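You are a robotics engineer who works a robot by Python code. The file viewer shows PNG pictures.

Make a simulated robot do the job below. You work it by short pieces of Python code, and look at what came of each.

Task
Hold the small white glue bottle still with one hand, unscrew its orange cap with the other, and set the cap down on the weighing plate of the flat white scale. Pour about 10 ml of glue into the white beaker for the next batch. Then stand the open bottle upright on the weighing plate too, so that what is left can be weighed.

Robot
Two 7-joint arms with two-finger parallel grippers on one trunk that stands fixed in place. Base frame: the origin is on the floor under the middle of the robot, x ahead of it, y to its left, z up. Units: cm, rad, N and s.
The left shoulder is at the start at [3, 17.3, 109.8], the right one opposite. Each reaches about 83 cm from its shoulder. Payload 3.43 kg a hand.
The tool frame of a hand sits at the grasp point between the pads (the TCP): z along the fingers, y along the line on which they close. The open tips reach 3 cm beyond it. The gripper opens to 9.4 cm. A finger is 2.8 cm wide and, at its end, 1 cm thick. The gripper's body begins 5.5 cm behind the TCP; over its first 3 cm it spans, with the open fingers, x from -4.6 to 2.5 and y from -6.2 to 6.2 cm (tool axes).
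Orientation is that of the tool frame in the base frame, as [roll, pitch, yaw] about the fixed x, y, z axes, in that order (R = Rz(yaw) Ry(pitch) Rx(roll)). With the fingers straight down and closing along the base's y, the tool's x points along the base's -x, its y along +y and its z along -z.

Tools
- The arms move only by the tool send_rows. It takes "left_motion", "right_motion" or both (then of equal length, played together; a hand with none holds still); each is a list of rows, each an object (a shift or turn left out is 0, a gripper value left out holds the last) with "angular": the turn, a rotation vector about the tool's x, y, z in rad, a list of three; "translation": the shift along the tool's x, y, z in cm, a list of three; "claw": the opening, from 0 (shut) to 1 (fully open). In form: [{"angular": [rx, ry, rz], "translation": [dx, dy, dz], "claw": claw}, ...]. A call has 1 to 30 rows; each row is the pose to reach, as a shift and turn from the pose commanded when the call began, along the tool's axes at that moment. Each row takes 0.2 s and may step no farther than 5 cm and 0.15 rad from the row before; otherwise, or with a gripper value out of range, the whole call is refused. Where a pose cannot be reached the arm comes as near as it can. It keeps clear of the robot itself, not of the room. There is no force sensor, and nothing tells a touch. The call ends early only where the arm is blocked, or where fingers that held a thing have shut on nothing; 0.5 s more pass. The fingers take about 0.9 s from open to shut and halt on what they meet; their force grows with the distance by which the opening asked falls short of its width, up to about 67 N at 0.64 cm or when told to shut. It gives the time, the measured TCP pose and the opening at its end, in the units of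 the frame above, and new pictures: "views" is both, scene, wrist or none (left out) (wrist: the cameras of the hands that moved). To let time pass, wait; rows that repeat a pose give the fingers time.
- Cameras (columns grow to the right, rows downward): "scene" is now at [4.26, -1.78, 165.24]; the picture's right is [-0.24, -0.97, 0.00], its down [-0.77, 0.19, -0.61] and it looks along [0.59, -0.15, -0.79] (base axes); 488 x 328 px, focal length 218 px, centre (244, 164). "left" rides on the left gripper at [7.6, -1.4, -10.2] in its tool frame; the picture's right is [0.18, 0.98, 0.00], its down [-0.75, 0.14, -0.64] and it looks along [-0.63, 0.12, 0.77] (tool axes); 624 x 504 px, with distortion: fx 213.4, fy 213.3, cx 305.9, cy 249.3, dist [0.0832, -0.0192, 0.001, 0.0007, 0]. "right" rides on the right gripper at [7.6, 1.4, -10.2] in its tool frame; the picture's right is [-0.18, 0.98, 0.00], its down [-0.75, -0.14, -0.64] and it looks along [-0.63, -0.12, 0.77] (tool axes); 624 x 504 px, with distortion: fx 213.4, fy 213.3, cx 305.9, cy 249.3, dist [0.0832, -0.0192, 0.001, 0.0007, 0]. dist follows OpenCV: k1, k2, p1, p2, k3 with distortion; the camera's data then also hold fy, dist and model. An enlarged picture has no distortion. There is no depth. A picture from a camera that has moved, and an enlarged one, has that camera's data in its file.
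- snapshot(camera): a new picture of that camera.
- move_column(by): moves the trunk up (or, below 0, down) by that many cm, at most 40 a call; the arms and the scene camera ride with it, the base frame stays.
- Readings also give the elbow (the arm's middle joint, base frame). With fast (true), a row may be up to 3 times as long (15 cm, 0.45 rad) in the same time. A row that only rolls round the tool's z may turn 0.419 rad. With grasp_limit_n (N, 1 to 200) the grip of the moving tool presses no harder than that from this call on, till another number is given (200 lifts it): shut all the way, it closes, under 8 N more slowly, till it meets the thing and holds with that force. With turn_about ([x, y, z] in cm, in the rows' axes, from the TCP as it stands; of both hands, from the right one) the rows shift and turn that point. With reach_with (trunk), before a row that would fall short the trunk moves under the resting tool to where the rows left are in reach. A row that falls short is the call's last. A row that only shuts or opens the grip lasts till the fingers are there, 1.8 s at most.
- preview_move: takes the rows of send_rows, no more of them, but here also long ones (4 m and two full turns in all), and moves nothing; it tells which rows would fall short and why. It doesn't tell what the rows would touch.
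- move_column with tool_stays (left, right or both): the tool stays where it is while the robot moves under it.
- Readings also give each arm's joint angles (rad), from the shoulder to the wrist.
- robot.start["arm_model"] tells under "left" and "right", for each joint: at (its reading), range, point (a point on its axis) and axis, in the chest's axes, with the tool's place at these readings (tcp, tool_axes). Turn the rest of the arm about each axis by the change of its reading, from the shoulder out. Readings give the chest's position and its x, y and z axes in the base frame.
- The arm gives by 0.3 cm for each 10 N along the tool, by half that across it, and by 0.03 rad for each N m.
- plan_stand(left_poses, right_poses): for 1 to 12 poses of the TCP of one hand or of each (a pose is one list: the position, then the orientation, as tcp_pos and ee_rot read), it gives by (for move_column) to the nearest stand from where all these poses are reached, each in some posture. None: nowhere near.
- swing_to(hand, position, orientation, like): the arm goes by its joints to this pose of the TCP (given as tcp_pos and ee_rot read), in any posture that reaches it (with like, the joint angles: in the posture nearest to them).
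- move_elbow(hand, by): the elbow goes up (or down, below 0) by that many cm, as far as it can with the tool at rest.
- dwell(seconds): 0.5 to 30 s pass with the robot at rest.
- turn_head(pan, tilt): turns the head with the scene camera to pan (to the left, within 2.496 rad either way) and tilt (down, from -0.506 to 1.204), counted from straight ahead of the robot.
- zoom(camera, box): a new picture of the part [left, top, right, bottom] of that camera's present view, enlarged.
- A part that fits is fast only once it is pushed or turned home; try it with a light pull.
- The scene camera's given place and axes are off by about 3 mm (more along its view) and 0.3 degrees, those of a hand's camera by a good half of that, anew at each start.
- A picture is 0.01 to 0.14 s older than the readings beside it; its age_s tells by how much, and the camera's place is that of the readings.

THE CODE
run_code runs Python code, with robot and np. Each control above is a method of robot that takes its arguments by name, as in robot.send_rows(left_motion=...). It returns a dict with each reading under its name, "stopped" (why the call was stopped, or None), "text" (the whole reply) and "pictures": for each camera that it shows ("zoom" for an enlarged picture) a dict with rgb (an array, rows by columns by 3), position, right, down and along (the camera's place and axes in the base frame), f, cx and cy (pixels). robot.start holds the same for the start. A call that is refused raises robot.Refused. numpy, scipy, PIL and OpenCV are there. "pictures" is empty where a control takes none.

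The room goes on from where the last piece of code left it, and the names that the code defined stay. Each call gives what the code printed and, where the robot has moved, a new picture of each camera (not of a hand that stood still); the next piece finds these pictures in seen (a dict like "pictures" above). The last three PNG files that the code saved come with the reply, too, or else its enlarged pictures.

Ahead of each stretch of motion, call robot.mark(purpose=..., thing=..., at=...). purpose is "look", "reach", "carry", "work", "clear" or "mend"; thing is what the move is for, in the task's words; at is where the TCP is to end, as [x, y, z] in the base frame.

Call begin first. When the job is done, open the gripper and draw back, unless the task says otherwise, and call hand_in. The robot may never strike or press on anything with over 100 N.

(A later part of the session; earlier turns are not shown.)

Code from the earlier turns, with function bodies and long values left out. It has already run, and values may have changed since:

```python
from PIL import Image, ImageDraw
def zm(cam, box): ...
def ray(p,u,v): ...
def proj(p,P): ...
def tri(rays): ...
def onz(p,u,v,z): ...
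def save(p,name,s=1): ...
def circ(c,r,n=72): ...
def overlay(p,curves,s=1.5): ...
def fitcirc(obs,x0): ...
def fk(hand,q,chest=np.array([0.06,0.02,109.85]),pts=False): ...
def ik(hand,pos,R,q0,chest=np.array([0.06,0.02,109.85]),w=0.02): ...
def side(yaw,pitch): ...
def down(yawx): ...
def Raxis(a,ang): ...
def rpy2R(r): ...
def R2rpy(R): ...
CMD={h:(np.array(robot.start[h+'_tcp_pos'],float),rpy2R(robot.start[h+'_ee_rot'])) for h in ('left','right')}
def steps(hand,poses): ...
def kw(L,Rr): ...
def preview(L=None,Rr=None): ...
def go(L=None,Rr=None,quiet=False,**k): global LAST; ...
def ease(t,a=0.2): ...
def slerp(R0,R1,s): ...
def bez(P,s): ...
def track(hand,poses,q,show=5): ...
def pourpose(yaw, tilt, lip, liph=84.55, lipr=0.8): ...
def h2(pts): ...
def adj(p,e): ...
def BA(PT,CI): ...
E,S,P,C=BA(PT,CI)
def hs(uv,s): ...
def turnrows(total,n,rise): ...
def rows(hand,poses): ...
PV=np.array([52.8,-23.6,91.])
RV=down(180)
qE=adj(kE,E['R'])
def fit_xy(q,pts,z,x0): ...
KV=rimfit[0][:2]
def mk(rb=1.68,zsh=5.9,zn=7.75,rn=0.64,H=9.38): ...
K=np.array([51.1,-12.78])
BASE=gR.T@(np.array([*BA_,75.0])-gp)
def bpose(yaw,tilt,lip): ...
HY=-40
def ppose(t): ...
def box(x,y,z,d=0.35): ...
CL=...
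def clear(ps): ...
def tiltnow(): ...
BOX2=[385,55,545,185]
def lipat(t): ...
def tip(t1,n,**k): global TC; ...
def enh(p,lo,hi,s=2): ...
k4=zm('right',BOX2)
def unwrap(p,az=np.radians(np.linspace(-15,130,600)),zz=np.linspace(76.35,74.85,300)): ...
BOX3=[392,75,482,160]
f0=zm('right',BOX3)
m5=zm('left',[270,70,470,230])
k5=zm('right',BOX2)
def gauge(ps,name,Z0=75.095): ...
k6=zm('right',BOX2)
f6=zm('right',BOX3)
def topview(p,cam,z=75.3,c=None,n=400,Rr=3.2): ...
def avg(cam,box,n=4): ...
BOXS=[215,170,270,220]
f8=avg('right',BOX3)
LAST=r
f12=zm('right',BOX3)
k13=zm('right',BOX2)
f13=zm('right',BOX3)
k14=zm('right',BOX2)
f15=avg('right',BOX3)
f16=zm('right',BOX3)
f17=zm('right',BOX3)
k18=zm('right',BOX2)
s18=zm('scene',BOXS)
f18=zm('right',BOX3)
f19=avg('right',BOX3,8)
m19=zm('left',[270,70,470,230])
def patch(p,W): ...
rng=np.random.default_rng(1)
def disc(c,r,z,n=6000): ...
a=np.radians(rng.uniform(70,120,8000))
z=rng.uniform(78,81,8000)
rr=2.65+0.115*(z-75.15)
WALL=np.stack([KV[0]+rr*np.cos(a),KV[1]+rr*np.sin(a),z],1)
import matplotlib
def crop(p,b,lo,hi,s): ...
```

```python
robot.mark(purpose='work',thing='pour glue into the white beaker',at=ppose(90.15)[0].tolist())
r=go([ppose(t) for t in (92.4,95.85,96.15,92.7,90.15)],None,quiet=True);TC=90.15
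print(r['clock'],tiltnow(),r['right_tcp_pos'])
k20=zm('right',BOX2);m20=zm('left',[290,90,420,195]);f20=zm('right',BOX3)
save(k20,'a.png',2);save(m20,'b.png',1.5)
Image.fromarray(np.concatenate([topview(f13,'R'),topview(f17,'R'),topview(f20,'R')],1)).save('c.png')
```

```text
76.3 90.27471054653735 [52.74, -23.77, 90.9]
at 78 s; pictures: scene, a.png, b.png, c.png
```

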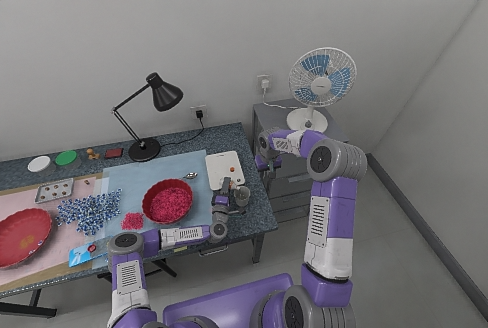

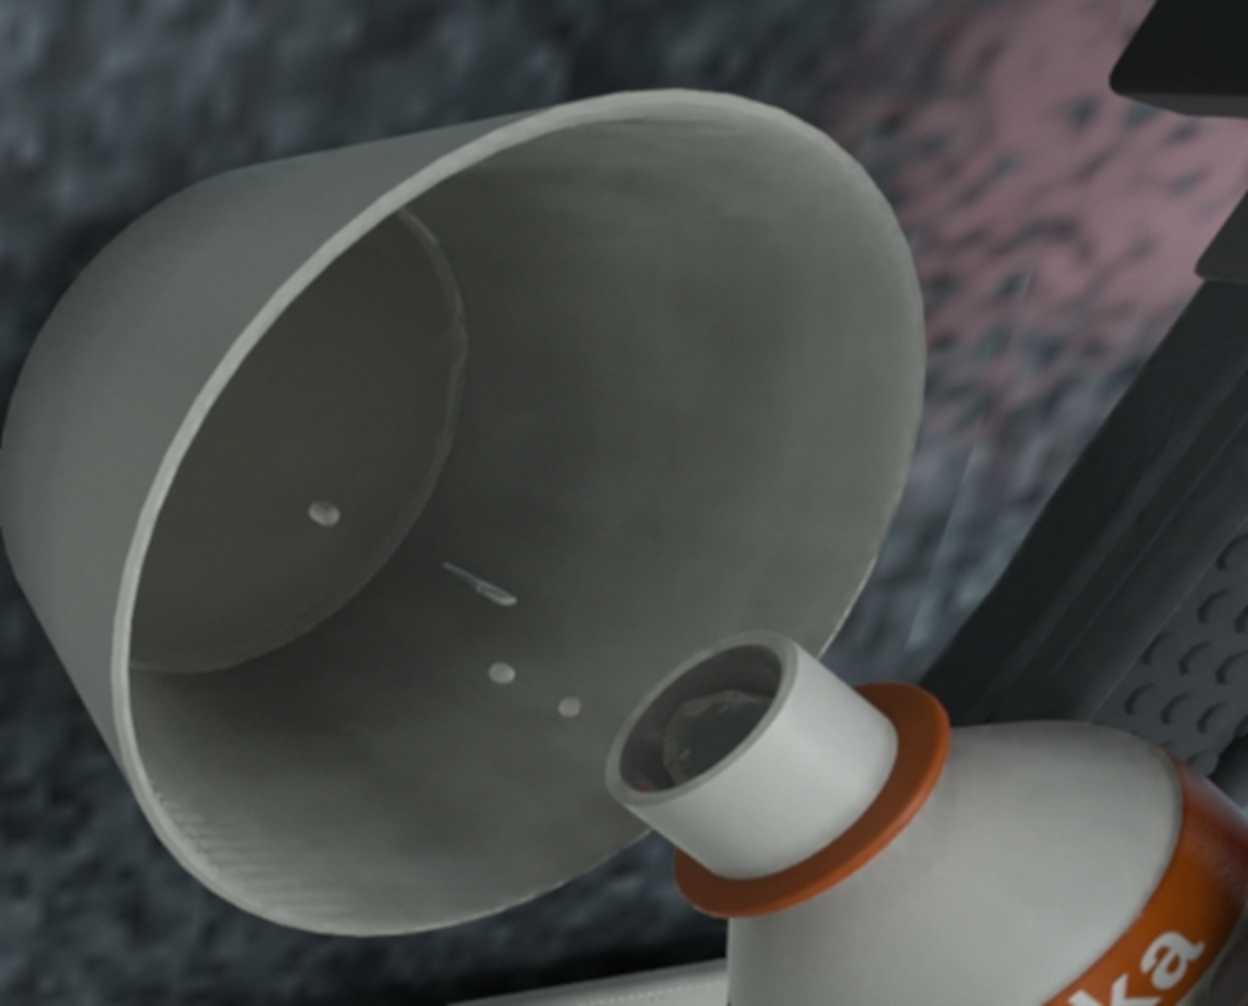

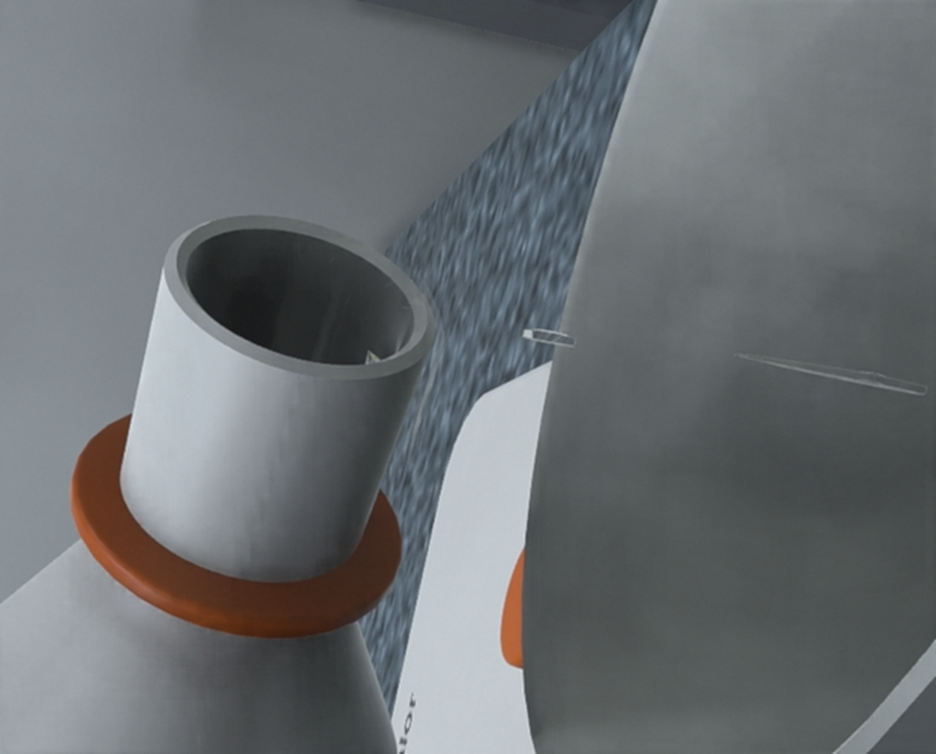

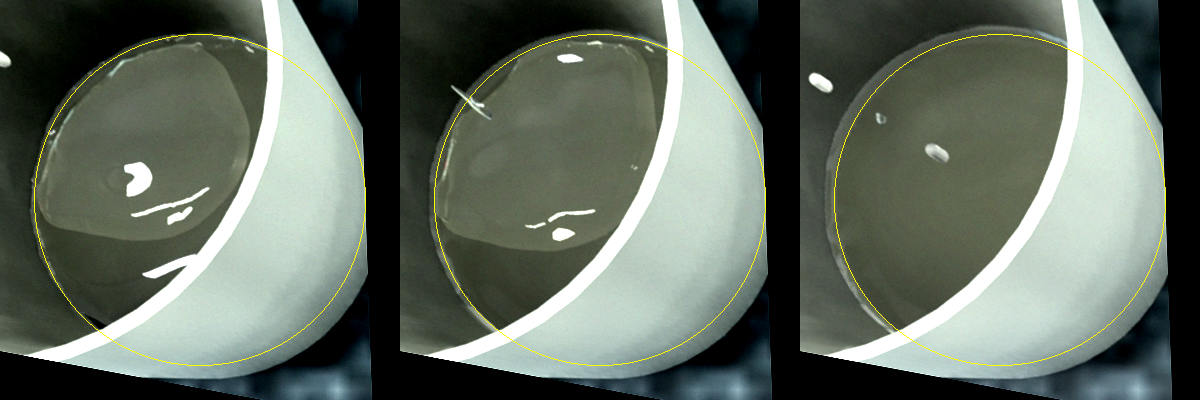

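```python
robot.mark(purpose='work',thing='pour glue into the white beaker',at=ppose(70)[0].tolist())
tip(70,5)
k21=zm('right',BOX2);m21=zm('left',[270,70,470,230]);f21=avg('right',BOX3,3)
save(k21,'a.png',2);save(m21,'b.png',1.5);gauge([f19,f20,f21],'c.png')
for nm,p in (('s3',f19),('f20',f20),('s4',f21)):
    print(nm,[round(float(np.log(v[0]/v[2])),3) for v in (patch(p,disc(c,0.45,75.3))/patch(p,WALL) for c in ((0.3,1.2),(1.5,-0.1),(-1,1.0)))])
```

```text
clock 80.2 tilt 70.15 R [52.74, -23.77, 90.9]
s3 [0.129, 0.109, 0.115]
f20 [0.132, 0.112, 0.117]
s4 [0.15, 0.121, 0.134]
at 81 s; pictures: scene, left, a.png, b.png, c.png
```

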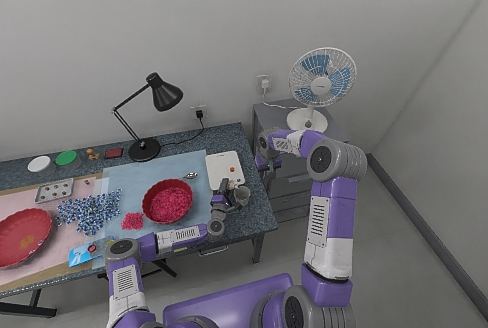

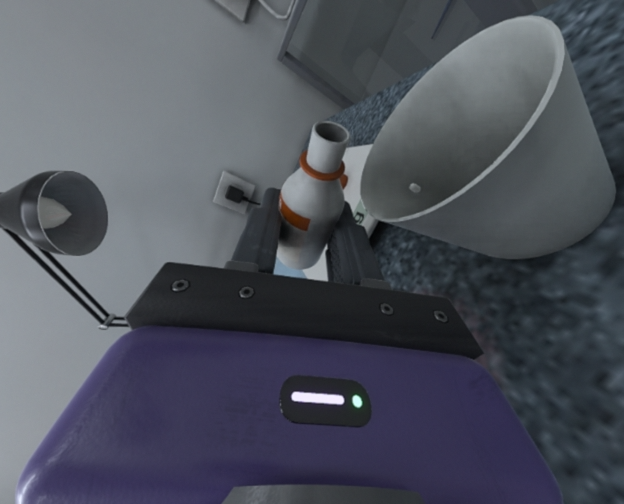

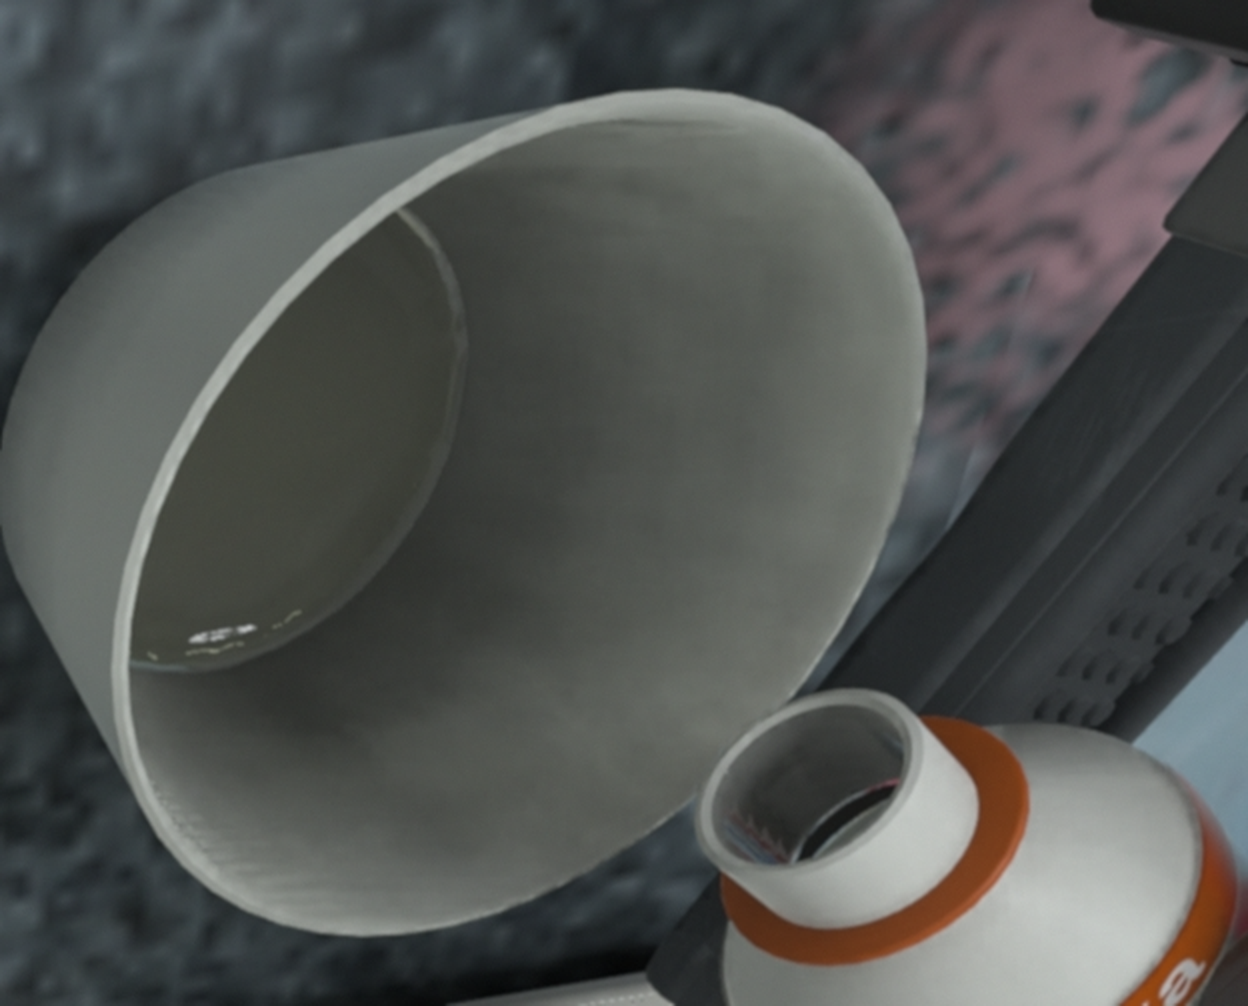

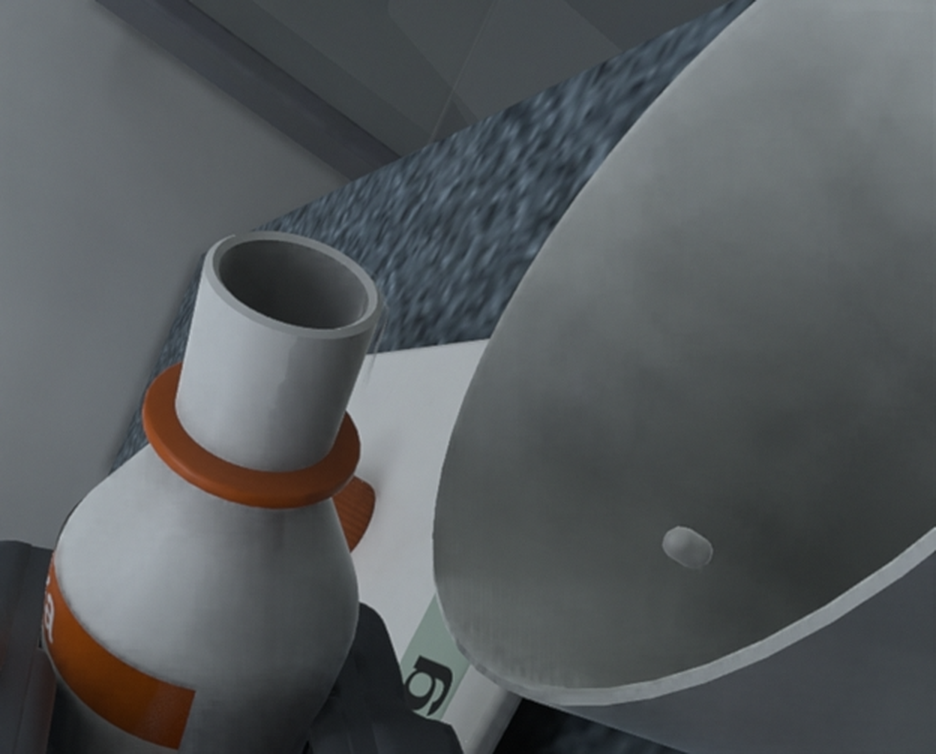

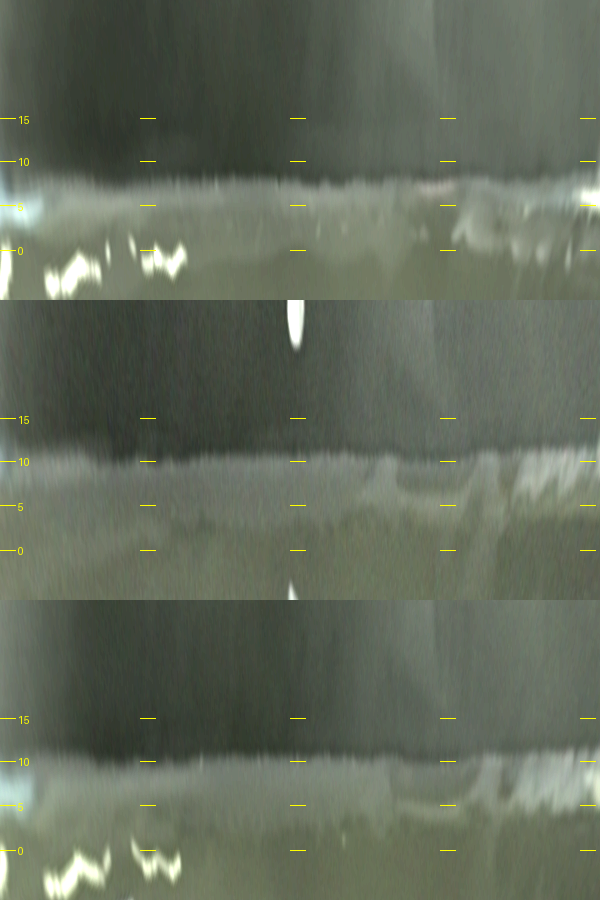

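```python
k22=zm('right',BOX2);save(k22,'a.png',1.5)
YF=-26;BF=np.array([69.3,-4.9]);ZPL=76.65
rtF=np.array([np.sin(np.radians(YF)),-np.cos(np.radians(YF)),0])
lipF=np.array([*BF,ZPL+9.38])+0.64*rtF
PF,RF=bpose(YF,0,lipF)
n=20;Lp=[]
for i in range(n):
    s=ease((i+1)/n,0.3)
    lip=bez([lipat(70),lipat(70)+[1.5,3.0,3.5],lipF+[-3,0,5],lipF+[0,0,0.8]],s);tl=70*(1-ease(s/0.75,0.12))
    Lp.append(bpose(HY+(YF-HY)*ease((s-0.2)/0.7,0.3),tl,lip));print(i,lip,round(tl),clear(Lp[-1]))
print(steps('left',Lp),clear((PF,RF)));pv=preview(Lp+[(PF,RF)])
q=track('left',Lp,LAST['left_joint angles'])
pts=fk('left',q,np.array(LAST['chest position']),True)[2];print(pts[3],pts[5])
```

```text
0 [ 52.092 -11.577  85.062] 70 [('bottle-beaker', 0.82), ('fingers-beaker', 1.19), ('body-table', 2.0)]
1 [ 52.19  -11.416  85.248] 70 [('bottle-beaker', 1.07), ('fingers-beaker', 1.34), ('body-table', 2.16)]
2 [ 52.396 -11.148  85.553] 68 [('bottle-beaker', 1.44), ('fingers-beaker', 1.55), ('body-table', 2.32)]
3 [ 52.773 -10.772  85.969] 65 [('fingers-beaker', 1.77), ('bottle-beaker', 1.9), ('body-table', 2.39)]
4 [ 53.394 -10.292  86.479] 59 [('fingers-beaker', 2.01), ('body-table', 2.42), ('bottle-beaker', 2.47)]
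5 [54.337 -9.713 87.06 ] 52 [('body-beaker', 2.23), ('fingers-beaker', 2.36), ('body-table', 2.54)]
6 [55.557 -9.099 87.628] 44 [('body-beaker', 1.9), ('body-table', 2.76), ('fingers-beaker', 2.88)]
7 [56.934 -8.508 88.116] 37 [('body-beaker', 1.93), ('body-table', 3.07), ('bottle-scale', 3.24)]
8 [58.423 -7.949 88.512] 29 [('body-beaker', 2.28), ('bottle-scale', 3.09), ('body-table', 3.47)]
9 [59.979 -7.428 88.802] 22 [('body-beaker', 2.59), ('bottle-scale', 2.98), ('wrist-bowl', 3.25)]
10 [61.559 -6.953 88.975] 14 [('body-bowl', 2.57), ('wrist-bowl', 2.68), ('body-beaker', 2.86)]
11 [63.117 -6.532 89.017] 7 [('body-bowl', 2.01), ('wrist-bowl', 2.41), ('bottle-scale', 2.89)]
12 [64.608 -6.171 88.916] 1 [('body-bowl', 1.8), ('wrist-bowl', 2.28), ('bottle-scale', 2.84)]
13 [65.989 -5.877 88.66 ] 0 [('body-bowl', 1.68), ('wrist-bowl', 1.94), ('bottle-scale', 2.6)]
14 [67.119 -5.674 88.277] 0 [('wrist-bowl', 1.5), ('body-bowl', 1.62), ('bottle-scale', 2.22)]
15 [67.923 -5.558 87.852] 0 [('wrist-bowl', 1.06), ('body-bowl', 1.63), ('bottle-scale', 1.79)]
16 [68.459 -5.502 87.448] 0 [('wrist-bowl', 0.68), ('bottle-scale', 1.39), ('body-bowl', 1.67)]
17 [68.789 -5.481 87.119] 0 [('wrist-bowl', 0.42), ('bottle-scale', 1.06), ('body-bowl', 1.72)]
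18 [68.965 -5.476 86.904] 0 [('wrist-bowl', 0.26), ('bottle-scale', 0.84), ('body-bowl', 1.76)]
19 [69.019 -5.475 86.83 ] 0 [('wrist-bowl', 0.23), ('bottle-scale', 0.77), ('body-scale', 1.72)]
(np.float64(1.36), 0.137) [('bottle-scale', 0.0), ('wrist-bowl', 0.01), ('body-scale', 0.92)]
every row is in reach
4 [ 0.671  1.773  0.894  1.826 -0.479 -0.936  0.694] 0.0 [29.008 30.556 95.806]
9 [ 0.71   1.845  1.101  1.68  -0.173 -0.68   0.974] 0.0 [28.17  30.342 94.169]
14 [ 0.619  1.962  1.275  1.395 -0.055 -0.535  1.145] 0.0 [28.823 26.258 92.474]
19 [ 0.572  1.985  1.298  1.259 -0.075 -0.451  1.156] 0.0 [29.248 24.722 92.395]
[29.248 24.722 92.395] [50.576  4.281 87.336]
at 81 s; pictures: scene, a.png
```

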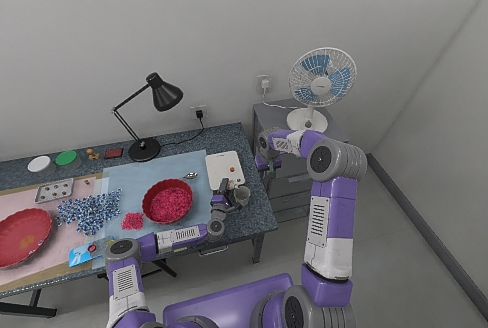

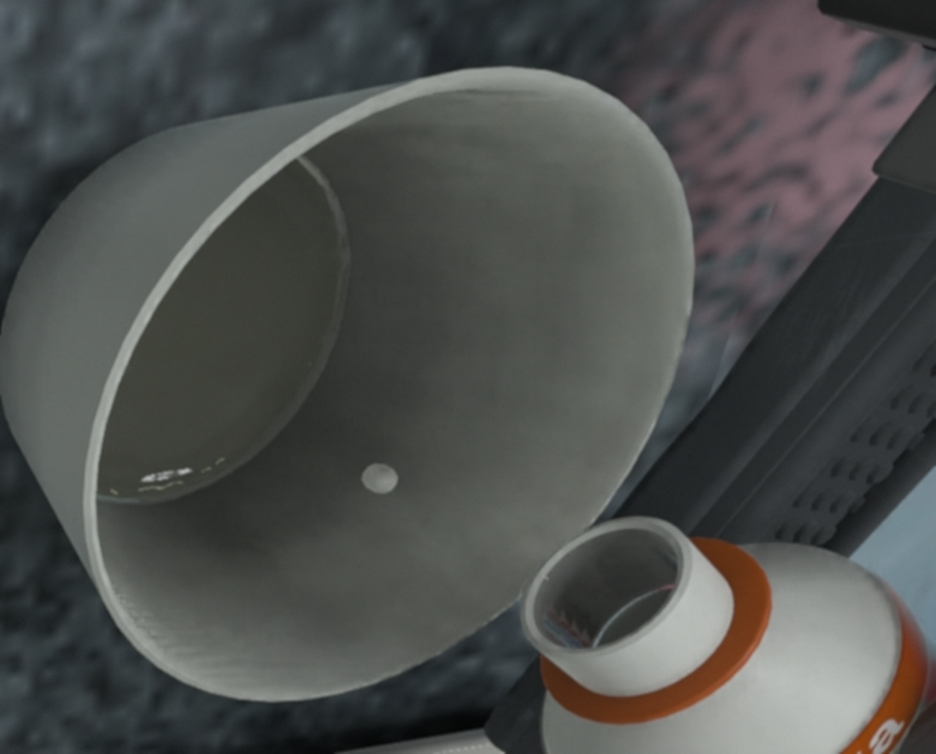

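```python
def plan(YF,BF):
    rtF=np.array([np.sin(np.radians(YF)),-np.cos(np.radians(YF)),0]);lipF=np.array([*BF,ZPL+9.38])+0.64*rtF
    L=[];n=20
    for i in range(n):
        s=ease((i+1)/n,0.3)
        lip=bez([lipat(70),lipat(70)+[1.5,3.0,3.5],lipF+[-3,0.5,5],lipF+[0,0,0.8]],s);tl=70*(1-ease(s/0.75,0.12))
        L.append(bpose(HY+(YF-HY)*ease((s-0.3)/0.65,0.3),tl,lip))
    return L,bpose(YF,0,lipF)
for yf in (-20,-16,-12):
    L,F=plan(yf,BF)
    print(yf,steps('left',L),[clear(p)[0] for p in L[4:]],clear(F))
```

```text
-20 (np.float64(1.33), 0.143) [('fingers-beaker', 2.03), ('body-beaker', 2.28), ('body-beaker', 2.02), ('body-beaker', 2.15), ('body-beaker', 2.57), ('body-beaker', 2.88), ('body-bowl', 2.45), ('body-bowl', 2.0), ('body-bowl', 1.99), ('body-bowl', 2.17), ('bottle-scale', 2.22), ('bottle-scale', 1.79), ('bottle-scale', 1.39), ('bottle-scale', 1.06), ('bottle-scale', 0.84), ('bottle-scale', 0.77)] [('bottle-scale', 0.0), ('body-scale', 0.92), ('fingers-scale', 1.4)]
-16 (np.float64(1.32), 0.148) [('fingers-beaker', 2.04), ('body-beaker', 2.27), ('body-beaker', 2.02), ('body-beaker', 2.14), ('body-beaker', 2.53), ('body-beaker', 2.77), ('body-bowl', 2.57), ('body-bowl', 2.28), ('body-bowl', 2.52), ('body-beaker', 2.58), ('bottle-scale', 2.22), ('bottle-scale', 1.79), ('bottle-scale', 1.39), ('bottle-scale', 1.06), ('bottle-scale', 0.84), ('bottle-scale', 0.77)] [('bottle-scale', 0.0), ('body-scale', 0.92), ('fingers-scale', 1.4)]
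-12 (np.float64(1.32), 0.153) [('fingers-beaker', 2.04), ('body-beaker', 2.27), ('body-beaker', 2.01), ('body-beaker', 2.13), ('body-beaker', 2.49), ('body-beaker', 2.67), ('body-beaker', 2.68), ('body-beaker', 2.51), ('body-beaker', 2.09), ('body-beaker', 1.85), ('body-beaker', 1.66), ('body-beaker', 1.75), ('bottle-scale', 1.39), ('bottle-scale', 1.06), ('bottle-scale', 0.84), ('bottle-scale', 0.77)] [('bottle-scale', 0.0), ('body-scale', 0.92), ('fingers-scale', 1.4)]
at 81 s; pictures: none, as the robot has not moved
```

```python
YF=-17;Lp,(PF,RF)=plan(YF,BF)
pv=preview(Lp+[(PF,RF)])
assert 'every row is in reach' in pv['text']
robot.mark(purpose='carry',thing='open glue bottle to the weighing plate',at=PF.tolist())
r=go(Lp,None);print('tilt',tiltnow(),'base',np.array(r['left_tcp_pos'])+rpy2R(r['left_ee_rot'])@BASE)
p1=zm('right',[385,165,565,305]);p2=zm('left',[235,95,395,285]);p3=zm('scene',[165,135,275,220])
cur=[circ([*BF,z],r_) for z,r_ in ((ZPL+0.8+9.38,0.77),(ZPL+0.8+5.7,1.8),(ZPL+0.8+0.15,1.75))]
overlay(adj(p1,E['R']),cur,1.8).save('a.png');save(p2,'b.png',1.5);save(p3,'c.png',2)
```

```text
every row is in reach
clock: 85.2
left_tcp_pos: [68.07, -4.36, 81.18]
left_ee_rot: [3.135, -1.266, -0.289]
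left_opening: 3.53
left_joint angles: [0.449, 1.831, 1.037, 1.283, -0.197, -0.703, 1.655]
left_elbow: [31.71, 23.91, 96.95]
right_tcp_pos: [52.75, -23.77, 90.91]
right_ee_rot: [3.14, 0.004, -3.141]
right_opening: 3.72
right_joint angles: [0.204, 0.782, 0.145, 1.504, -0.583, 0.908, 0.272]
right_elbow: [27.65, -28.79, 127.29]
left joints allow a turn about the tool's z of: [6.283, -1.745]
trunk travel left (down, up): [-21.5, 19.5]
chest position: [0.04, 0.03, 109.75]
chest axes: [[1.0, 0.0, -0.0001], [0.0, 1.0, 0.0], [0.0001, 0.0, 1.0]]
head pan, tilt: [-0.241, 0.913]
left err [0.013 0.095 0.06 ] [-0.002 -0.002  0.   ]
right err [-0.05 -0.17 -0.09] [ 0.002 -0.004  0.001]
tilt 0.19237174338997318 base [69.322 -4.813 77.514]
at 85 s; pictures: scene, left, a.png, b.png, c.png
```

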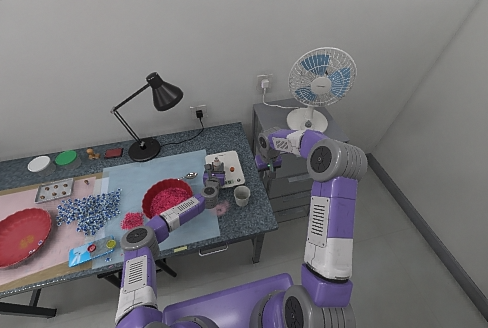

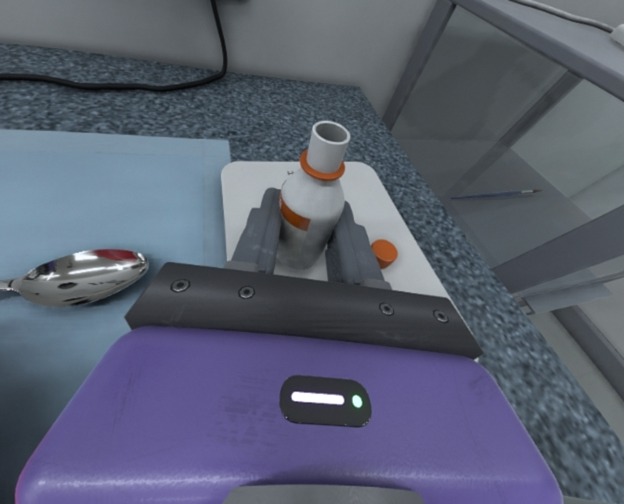

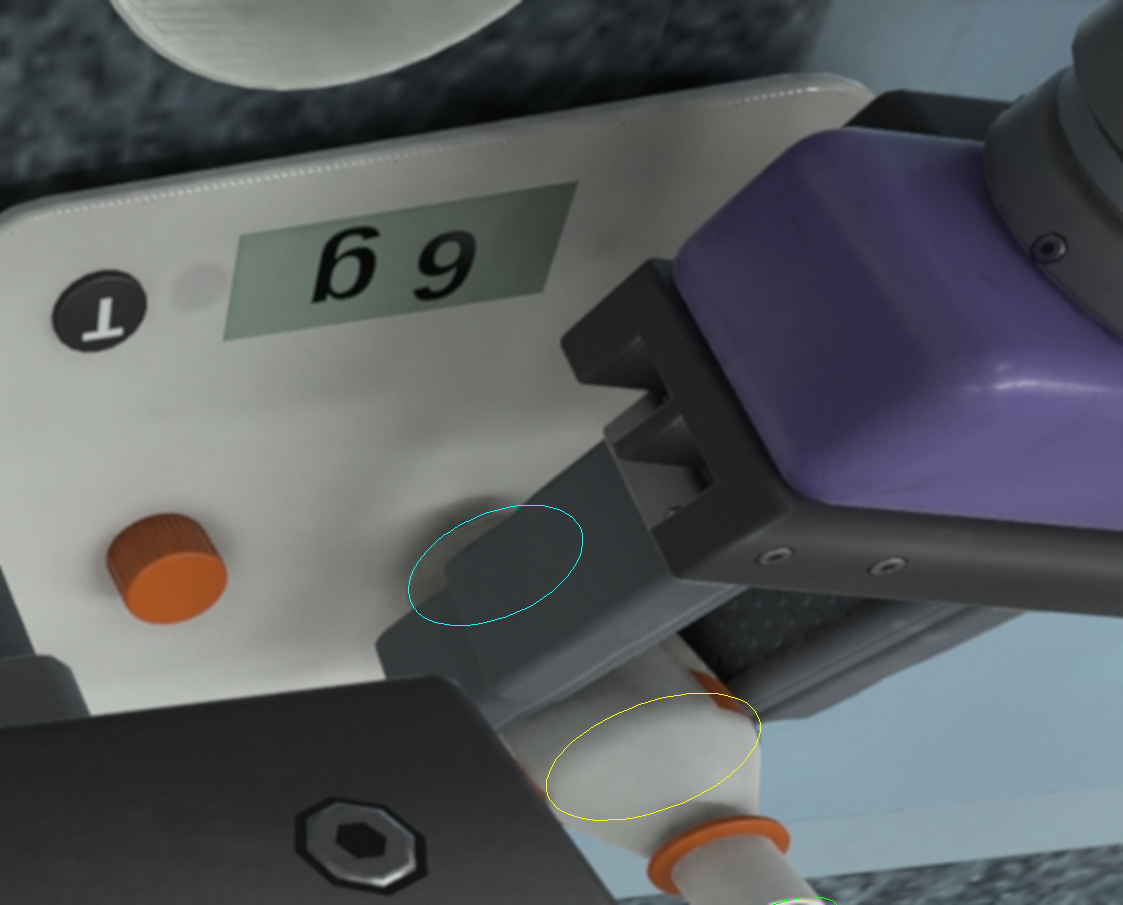

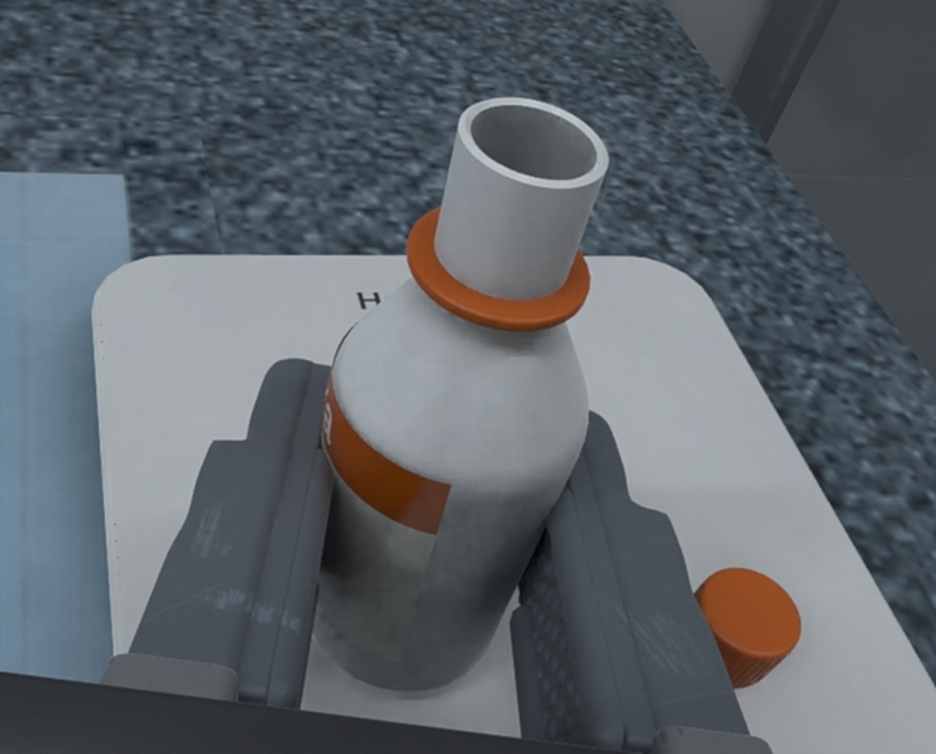

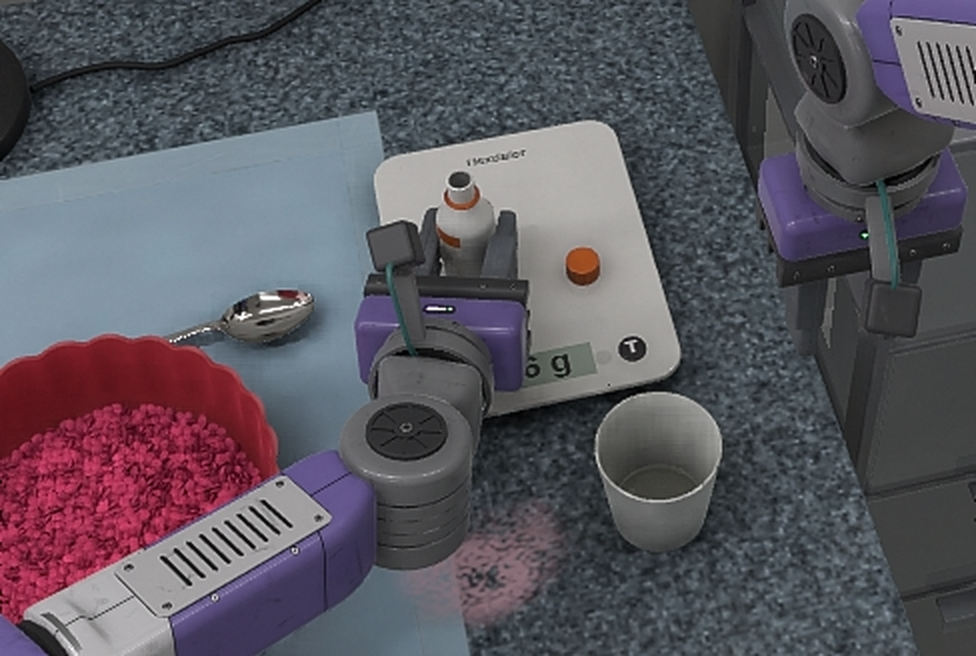

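```python
p0=CMD['left'][0];PF2=PF+[0,0,-0.1]
robot.mark(purpose='carry',thing='open glue bottle to the weighing plate',at=PF2.tolist())
r=go([(p0+(PF2-p0)*s,RF) for s in (0.35,0.7,0.9,1.0)],None,quiet=True)
print('tilt',tiltnow(),'base',np.array(r['left_tcp_pos'])+rpy2R(r['left_ee_rot'])@BASE)
p4=zm('right',[385,165,565,305]);save(p4,'a.png',1.5)
```

```text
tilt 0.29110010966561933 base [69.429 -4.886 76.757]
at 86 s; pictures: scene, left, a.png
```

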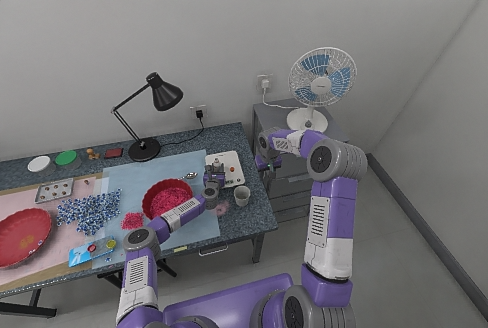

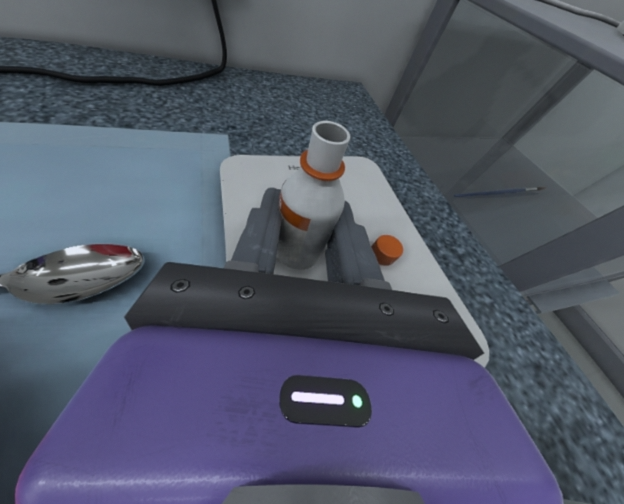

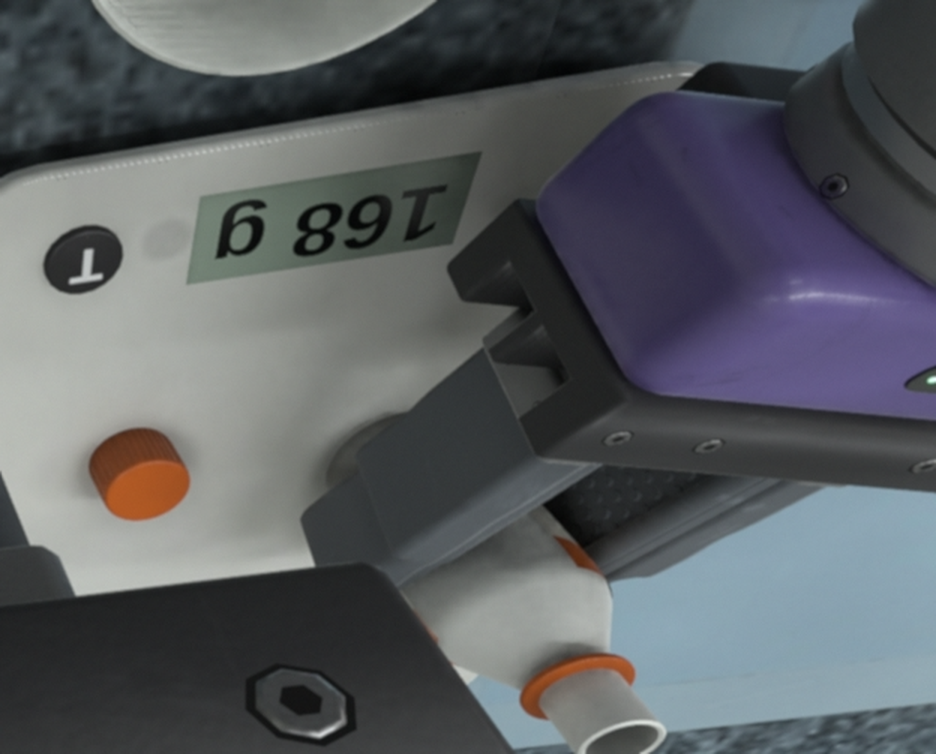

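```python
hd=np.array([np.cos(np.radians(YF)),np.sin(np.radians(YF)),0])
PE=PF2-15*hd+[0,0,12];n=11
Lp=[(PF2,RF,0.64)]
r=go(Lp,None,quiet=True) if robot.mark(purpose='clear',thing='open glue bottle',at=PE.tolist()) or True else None
print(r['left_opening'])
assert r['left_opening']>5.3
Lp=[(bez([PF2,PF2-6*hd+[0,0,2.5],PE],ease((i+1)/n,0.3)),RF,0.64 if i<5 else 1.0) for i in range(n)]
bsave=CL.pop('bottle');cl=[clear(p)[0] for p in Lp];print(cl,steps('left',Lp))
assert min(c[1] for c in cl)>0.8
Rp=[(PV+np.array([-4,-2,6])*ease((i+1)/n,0.3),RV,0.4+0.6*min(1,(i+1)/8)) for i in range(n)]
r=go(Lp,Rp)
e1=zm('scene',[185,135,285,240]);e2=zm('left',[200,40,420,230]);e3=zm('right',[345,60,545,290])
save(e1,'a.png',2.2);save(e2,'b.png',1.6);save(e3,'c.png',1.8)
```

```text
6.03
[('body-scale', 0.92), ('body-scale', 1.26), ('body-scale', 1.93), ('body-bowl', 2.16), ('body-bowl', 2.23), ('body-bowl', 2.6), ('body-bowl', 3.37), ('body-bowl', 5.01), ('body-bowl', 6.64), ('body-bowl', 7.72), ('body-bowl', 8.1)] (np.float64(2.92), 0.0)
clock: 89.6
left_tcp_pos: [53.73, -0.1, 92.24]
left_ee_rot: [3.134, -1.26, -0.287]
left_opening: 9.42
left_joint angles: [0.728, 1.562, 1.061, 2.145, -0.017, -1.185, 1.532]
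left_elbow: [29.01, 34.83, 102.23]
right_tcp_pos: [48.95, -25.51, 96.9]
right_ee_rot: [3.14, 0.0, 3.141]
right_opening: 9.43
right_joint angles: [0.258, 0.576, 0.202, 1.658, -0.567, 0.963, 0.25]
right_elbow: [22.86, -30.27, 131.85]
left joints allow a turn about the tool's z of: [6.283, -2.094]
right joints allow a turn about the tool's z of: [4.014, -3.491]
trunk travel left (down, up): [-21.5, 19.5]
chest position: [0.11, 0.11, 109.97]
chest axes: [[1.0, 0.0, 0.0], [0.0, 1.0, -0.0001], [0.0, 0.0001, 1.0]]
head pan, tilt: [-0.241, 0.913]
left err [ 0.017 -0.03   0.02 ] [-0.001  0.003  0.001]
right err [ 0.15  0.09 -0.1 ] [ 0.002 -0.    -0.001]
at 90 s; pictures: scene, right, left, a.png, b.png, c.png
```

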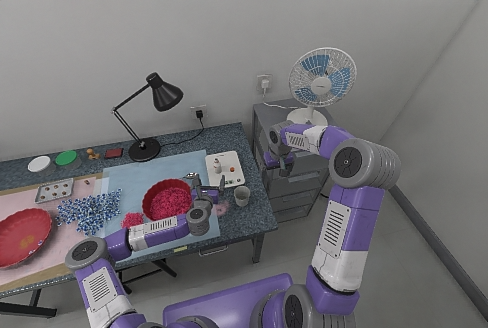

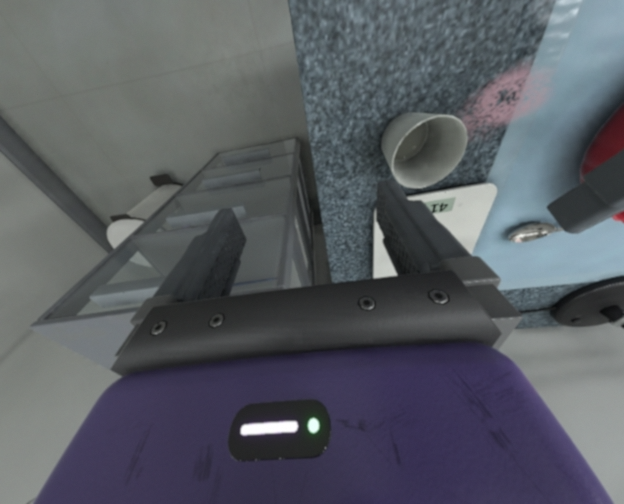

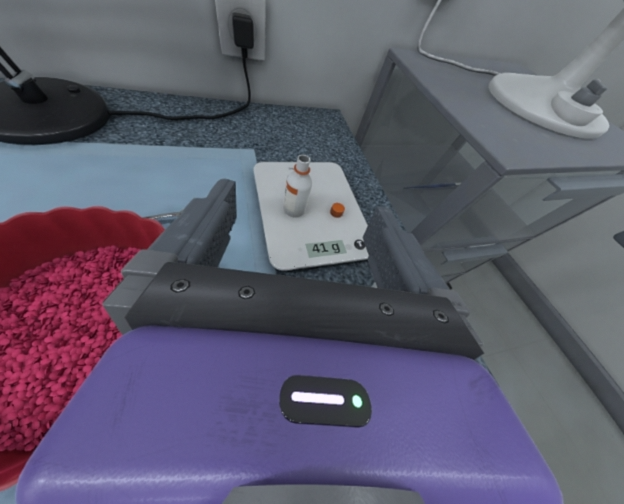

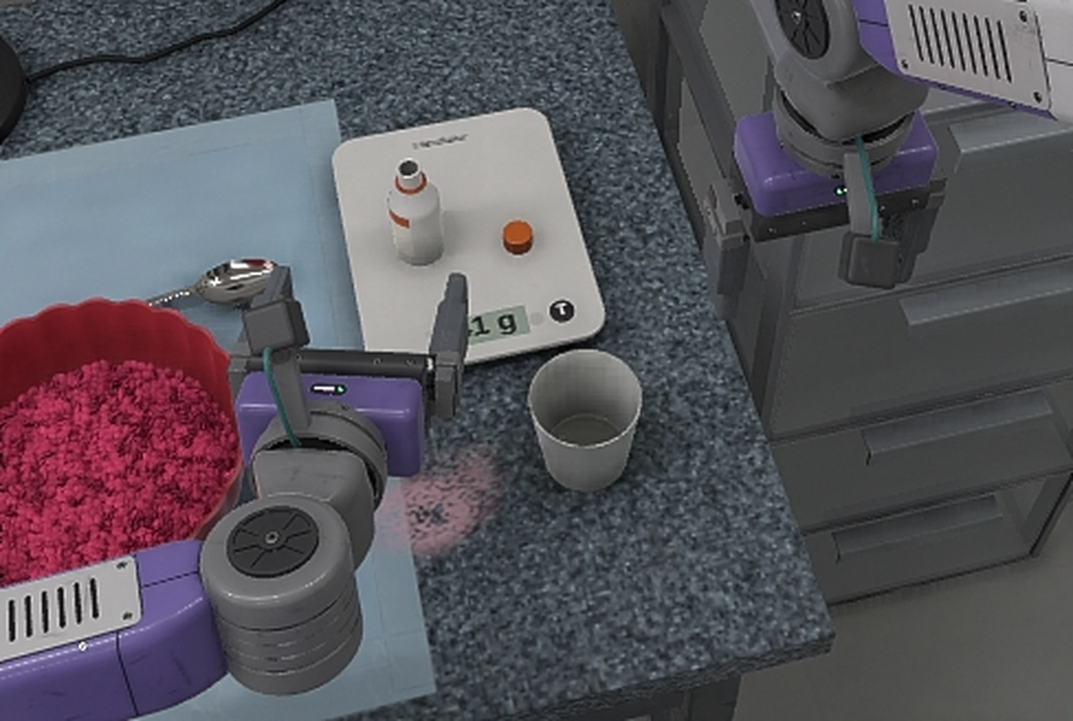

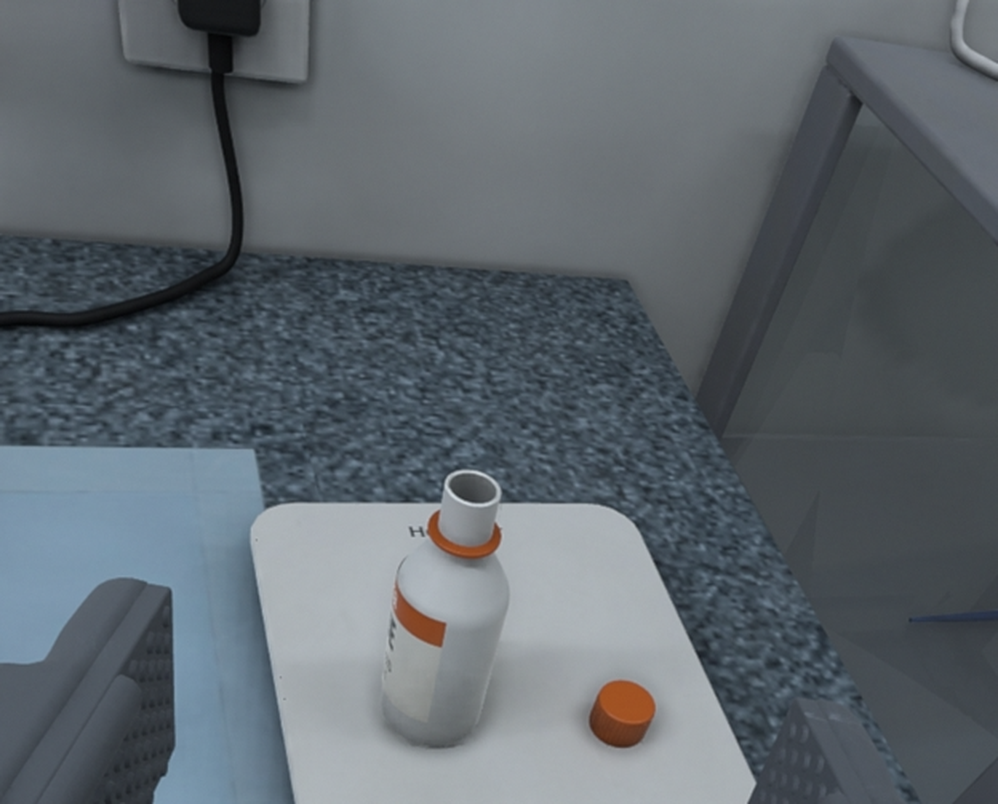

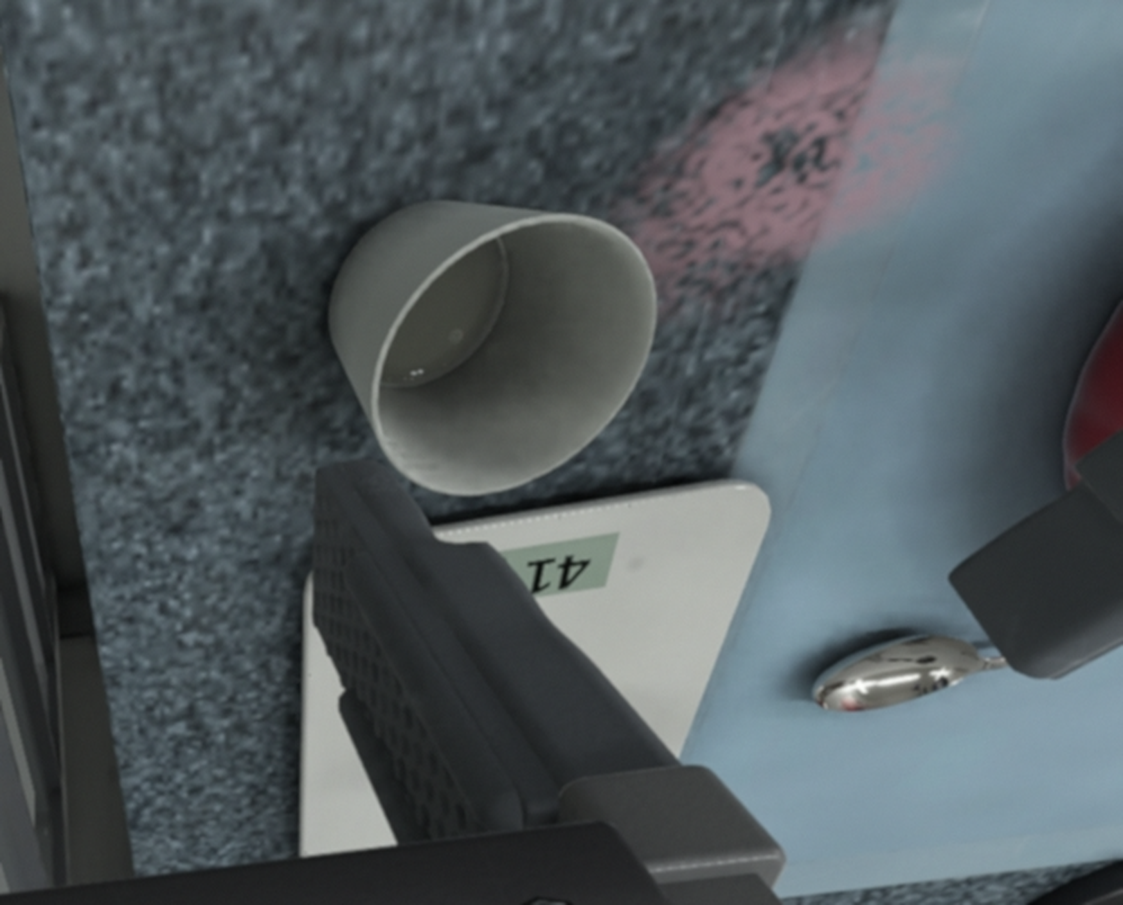

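Request:
hand_in()

```text
Handed in.
```

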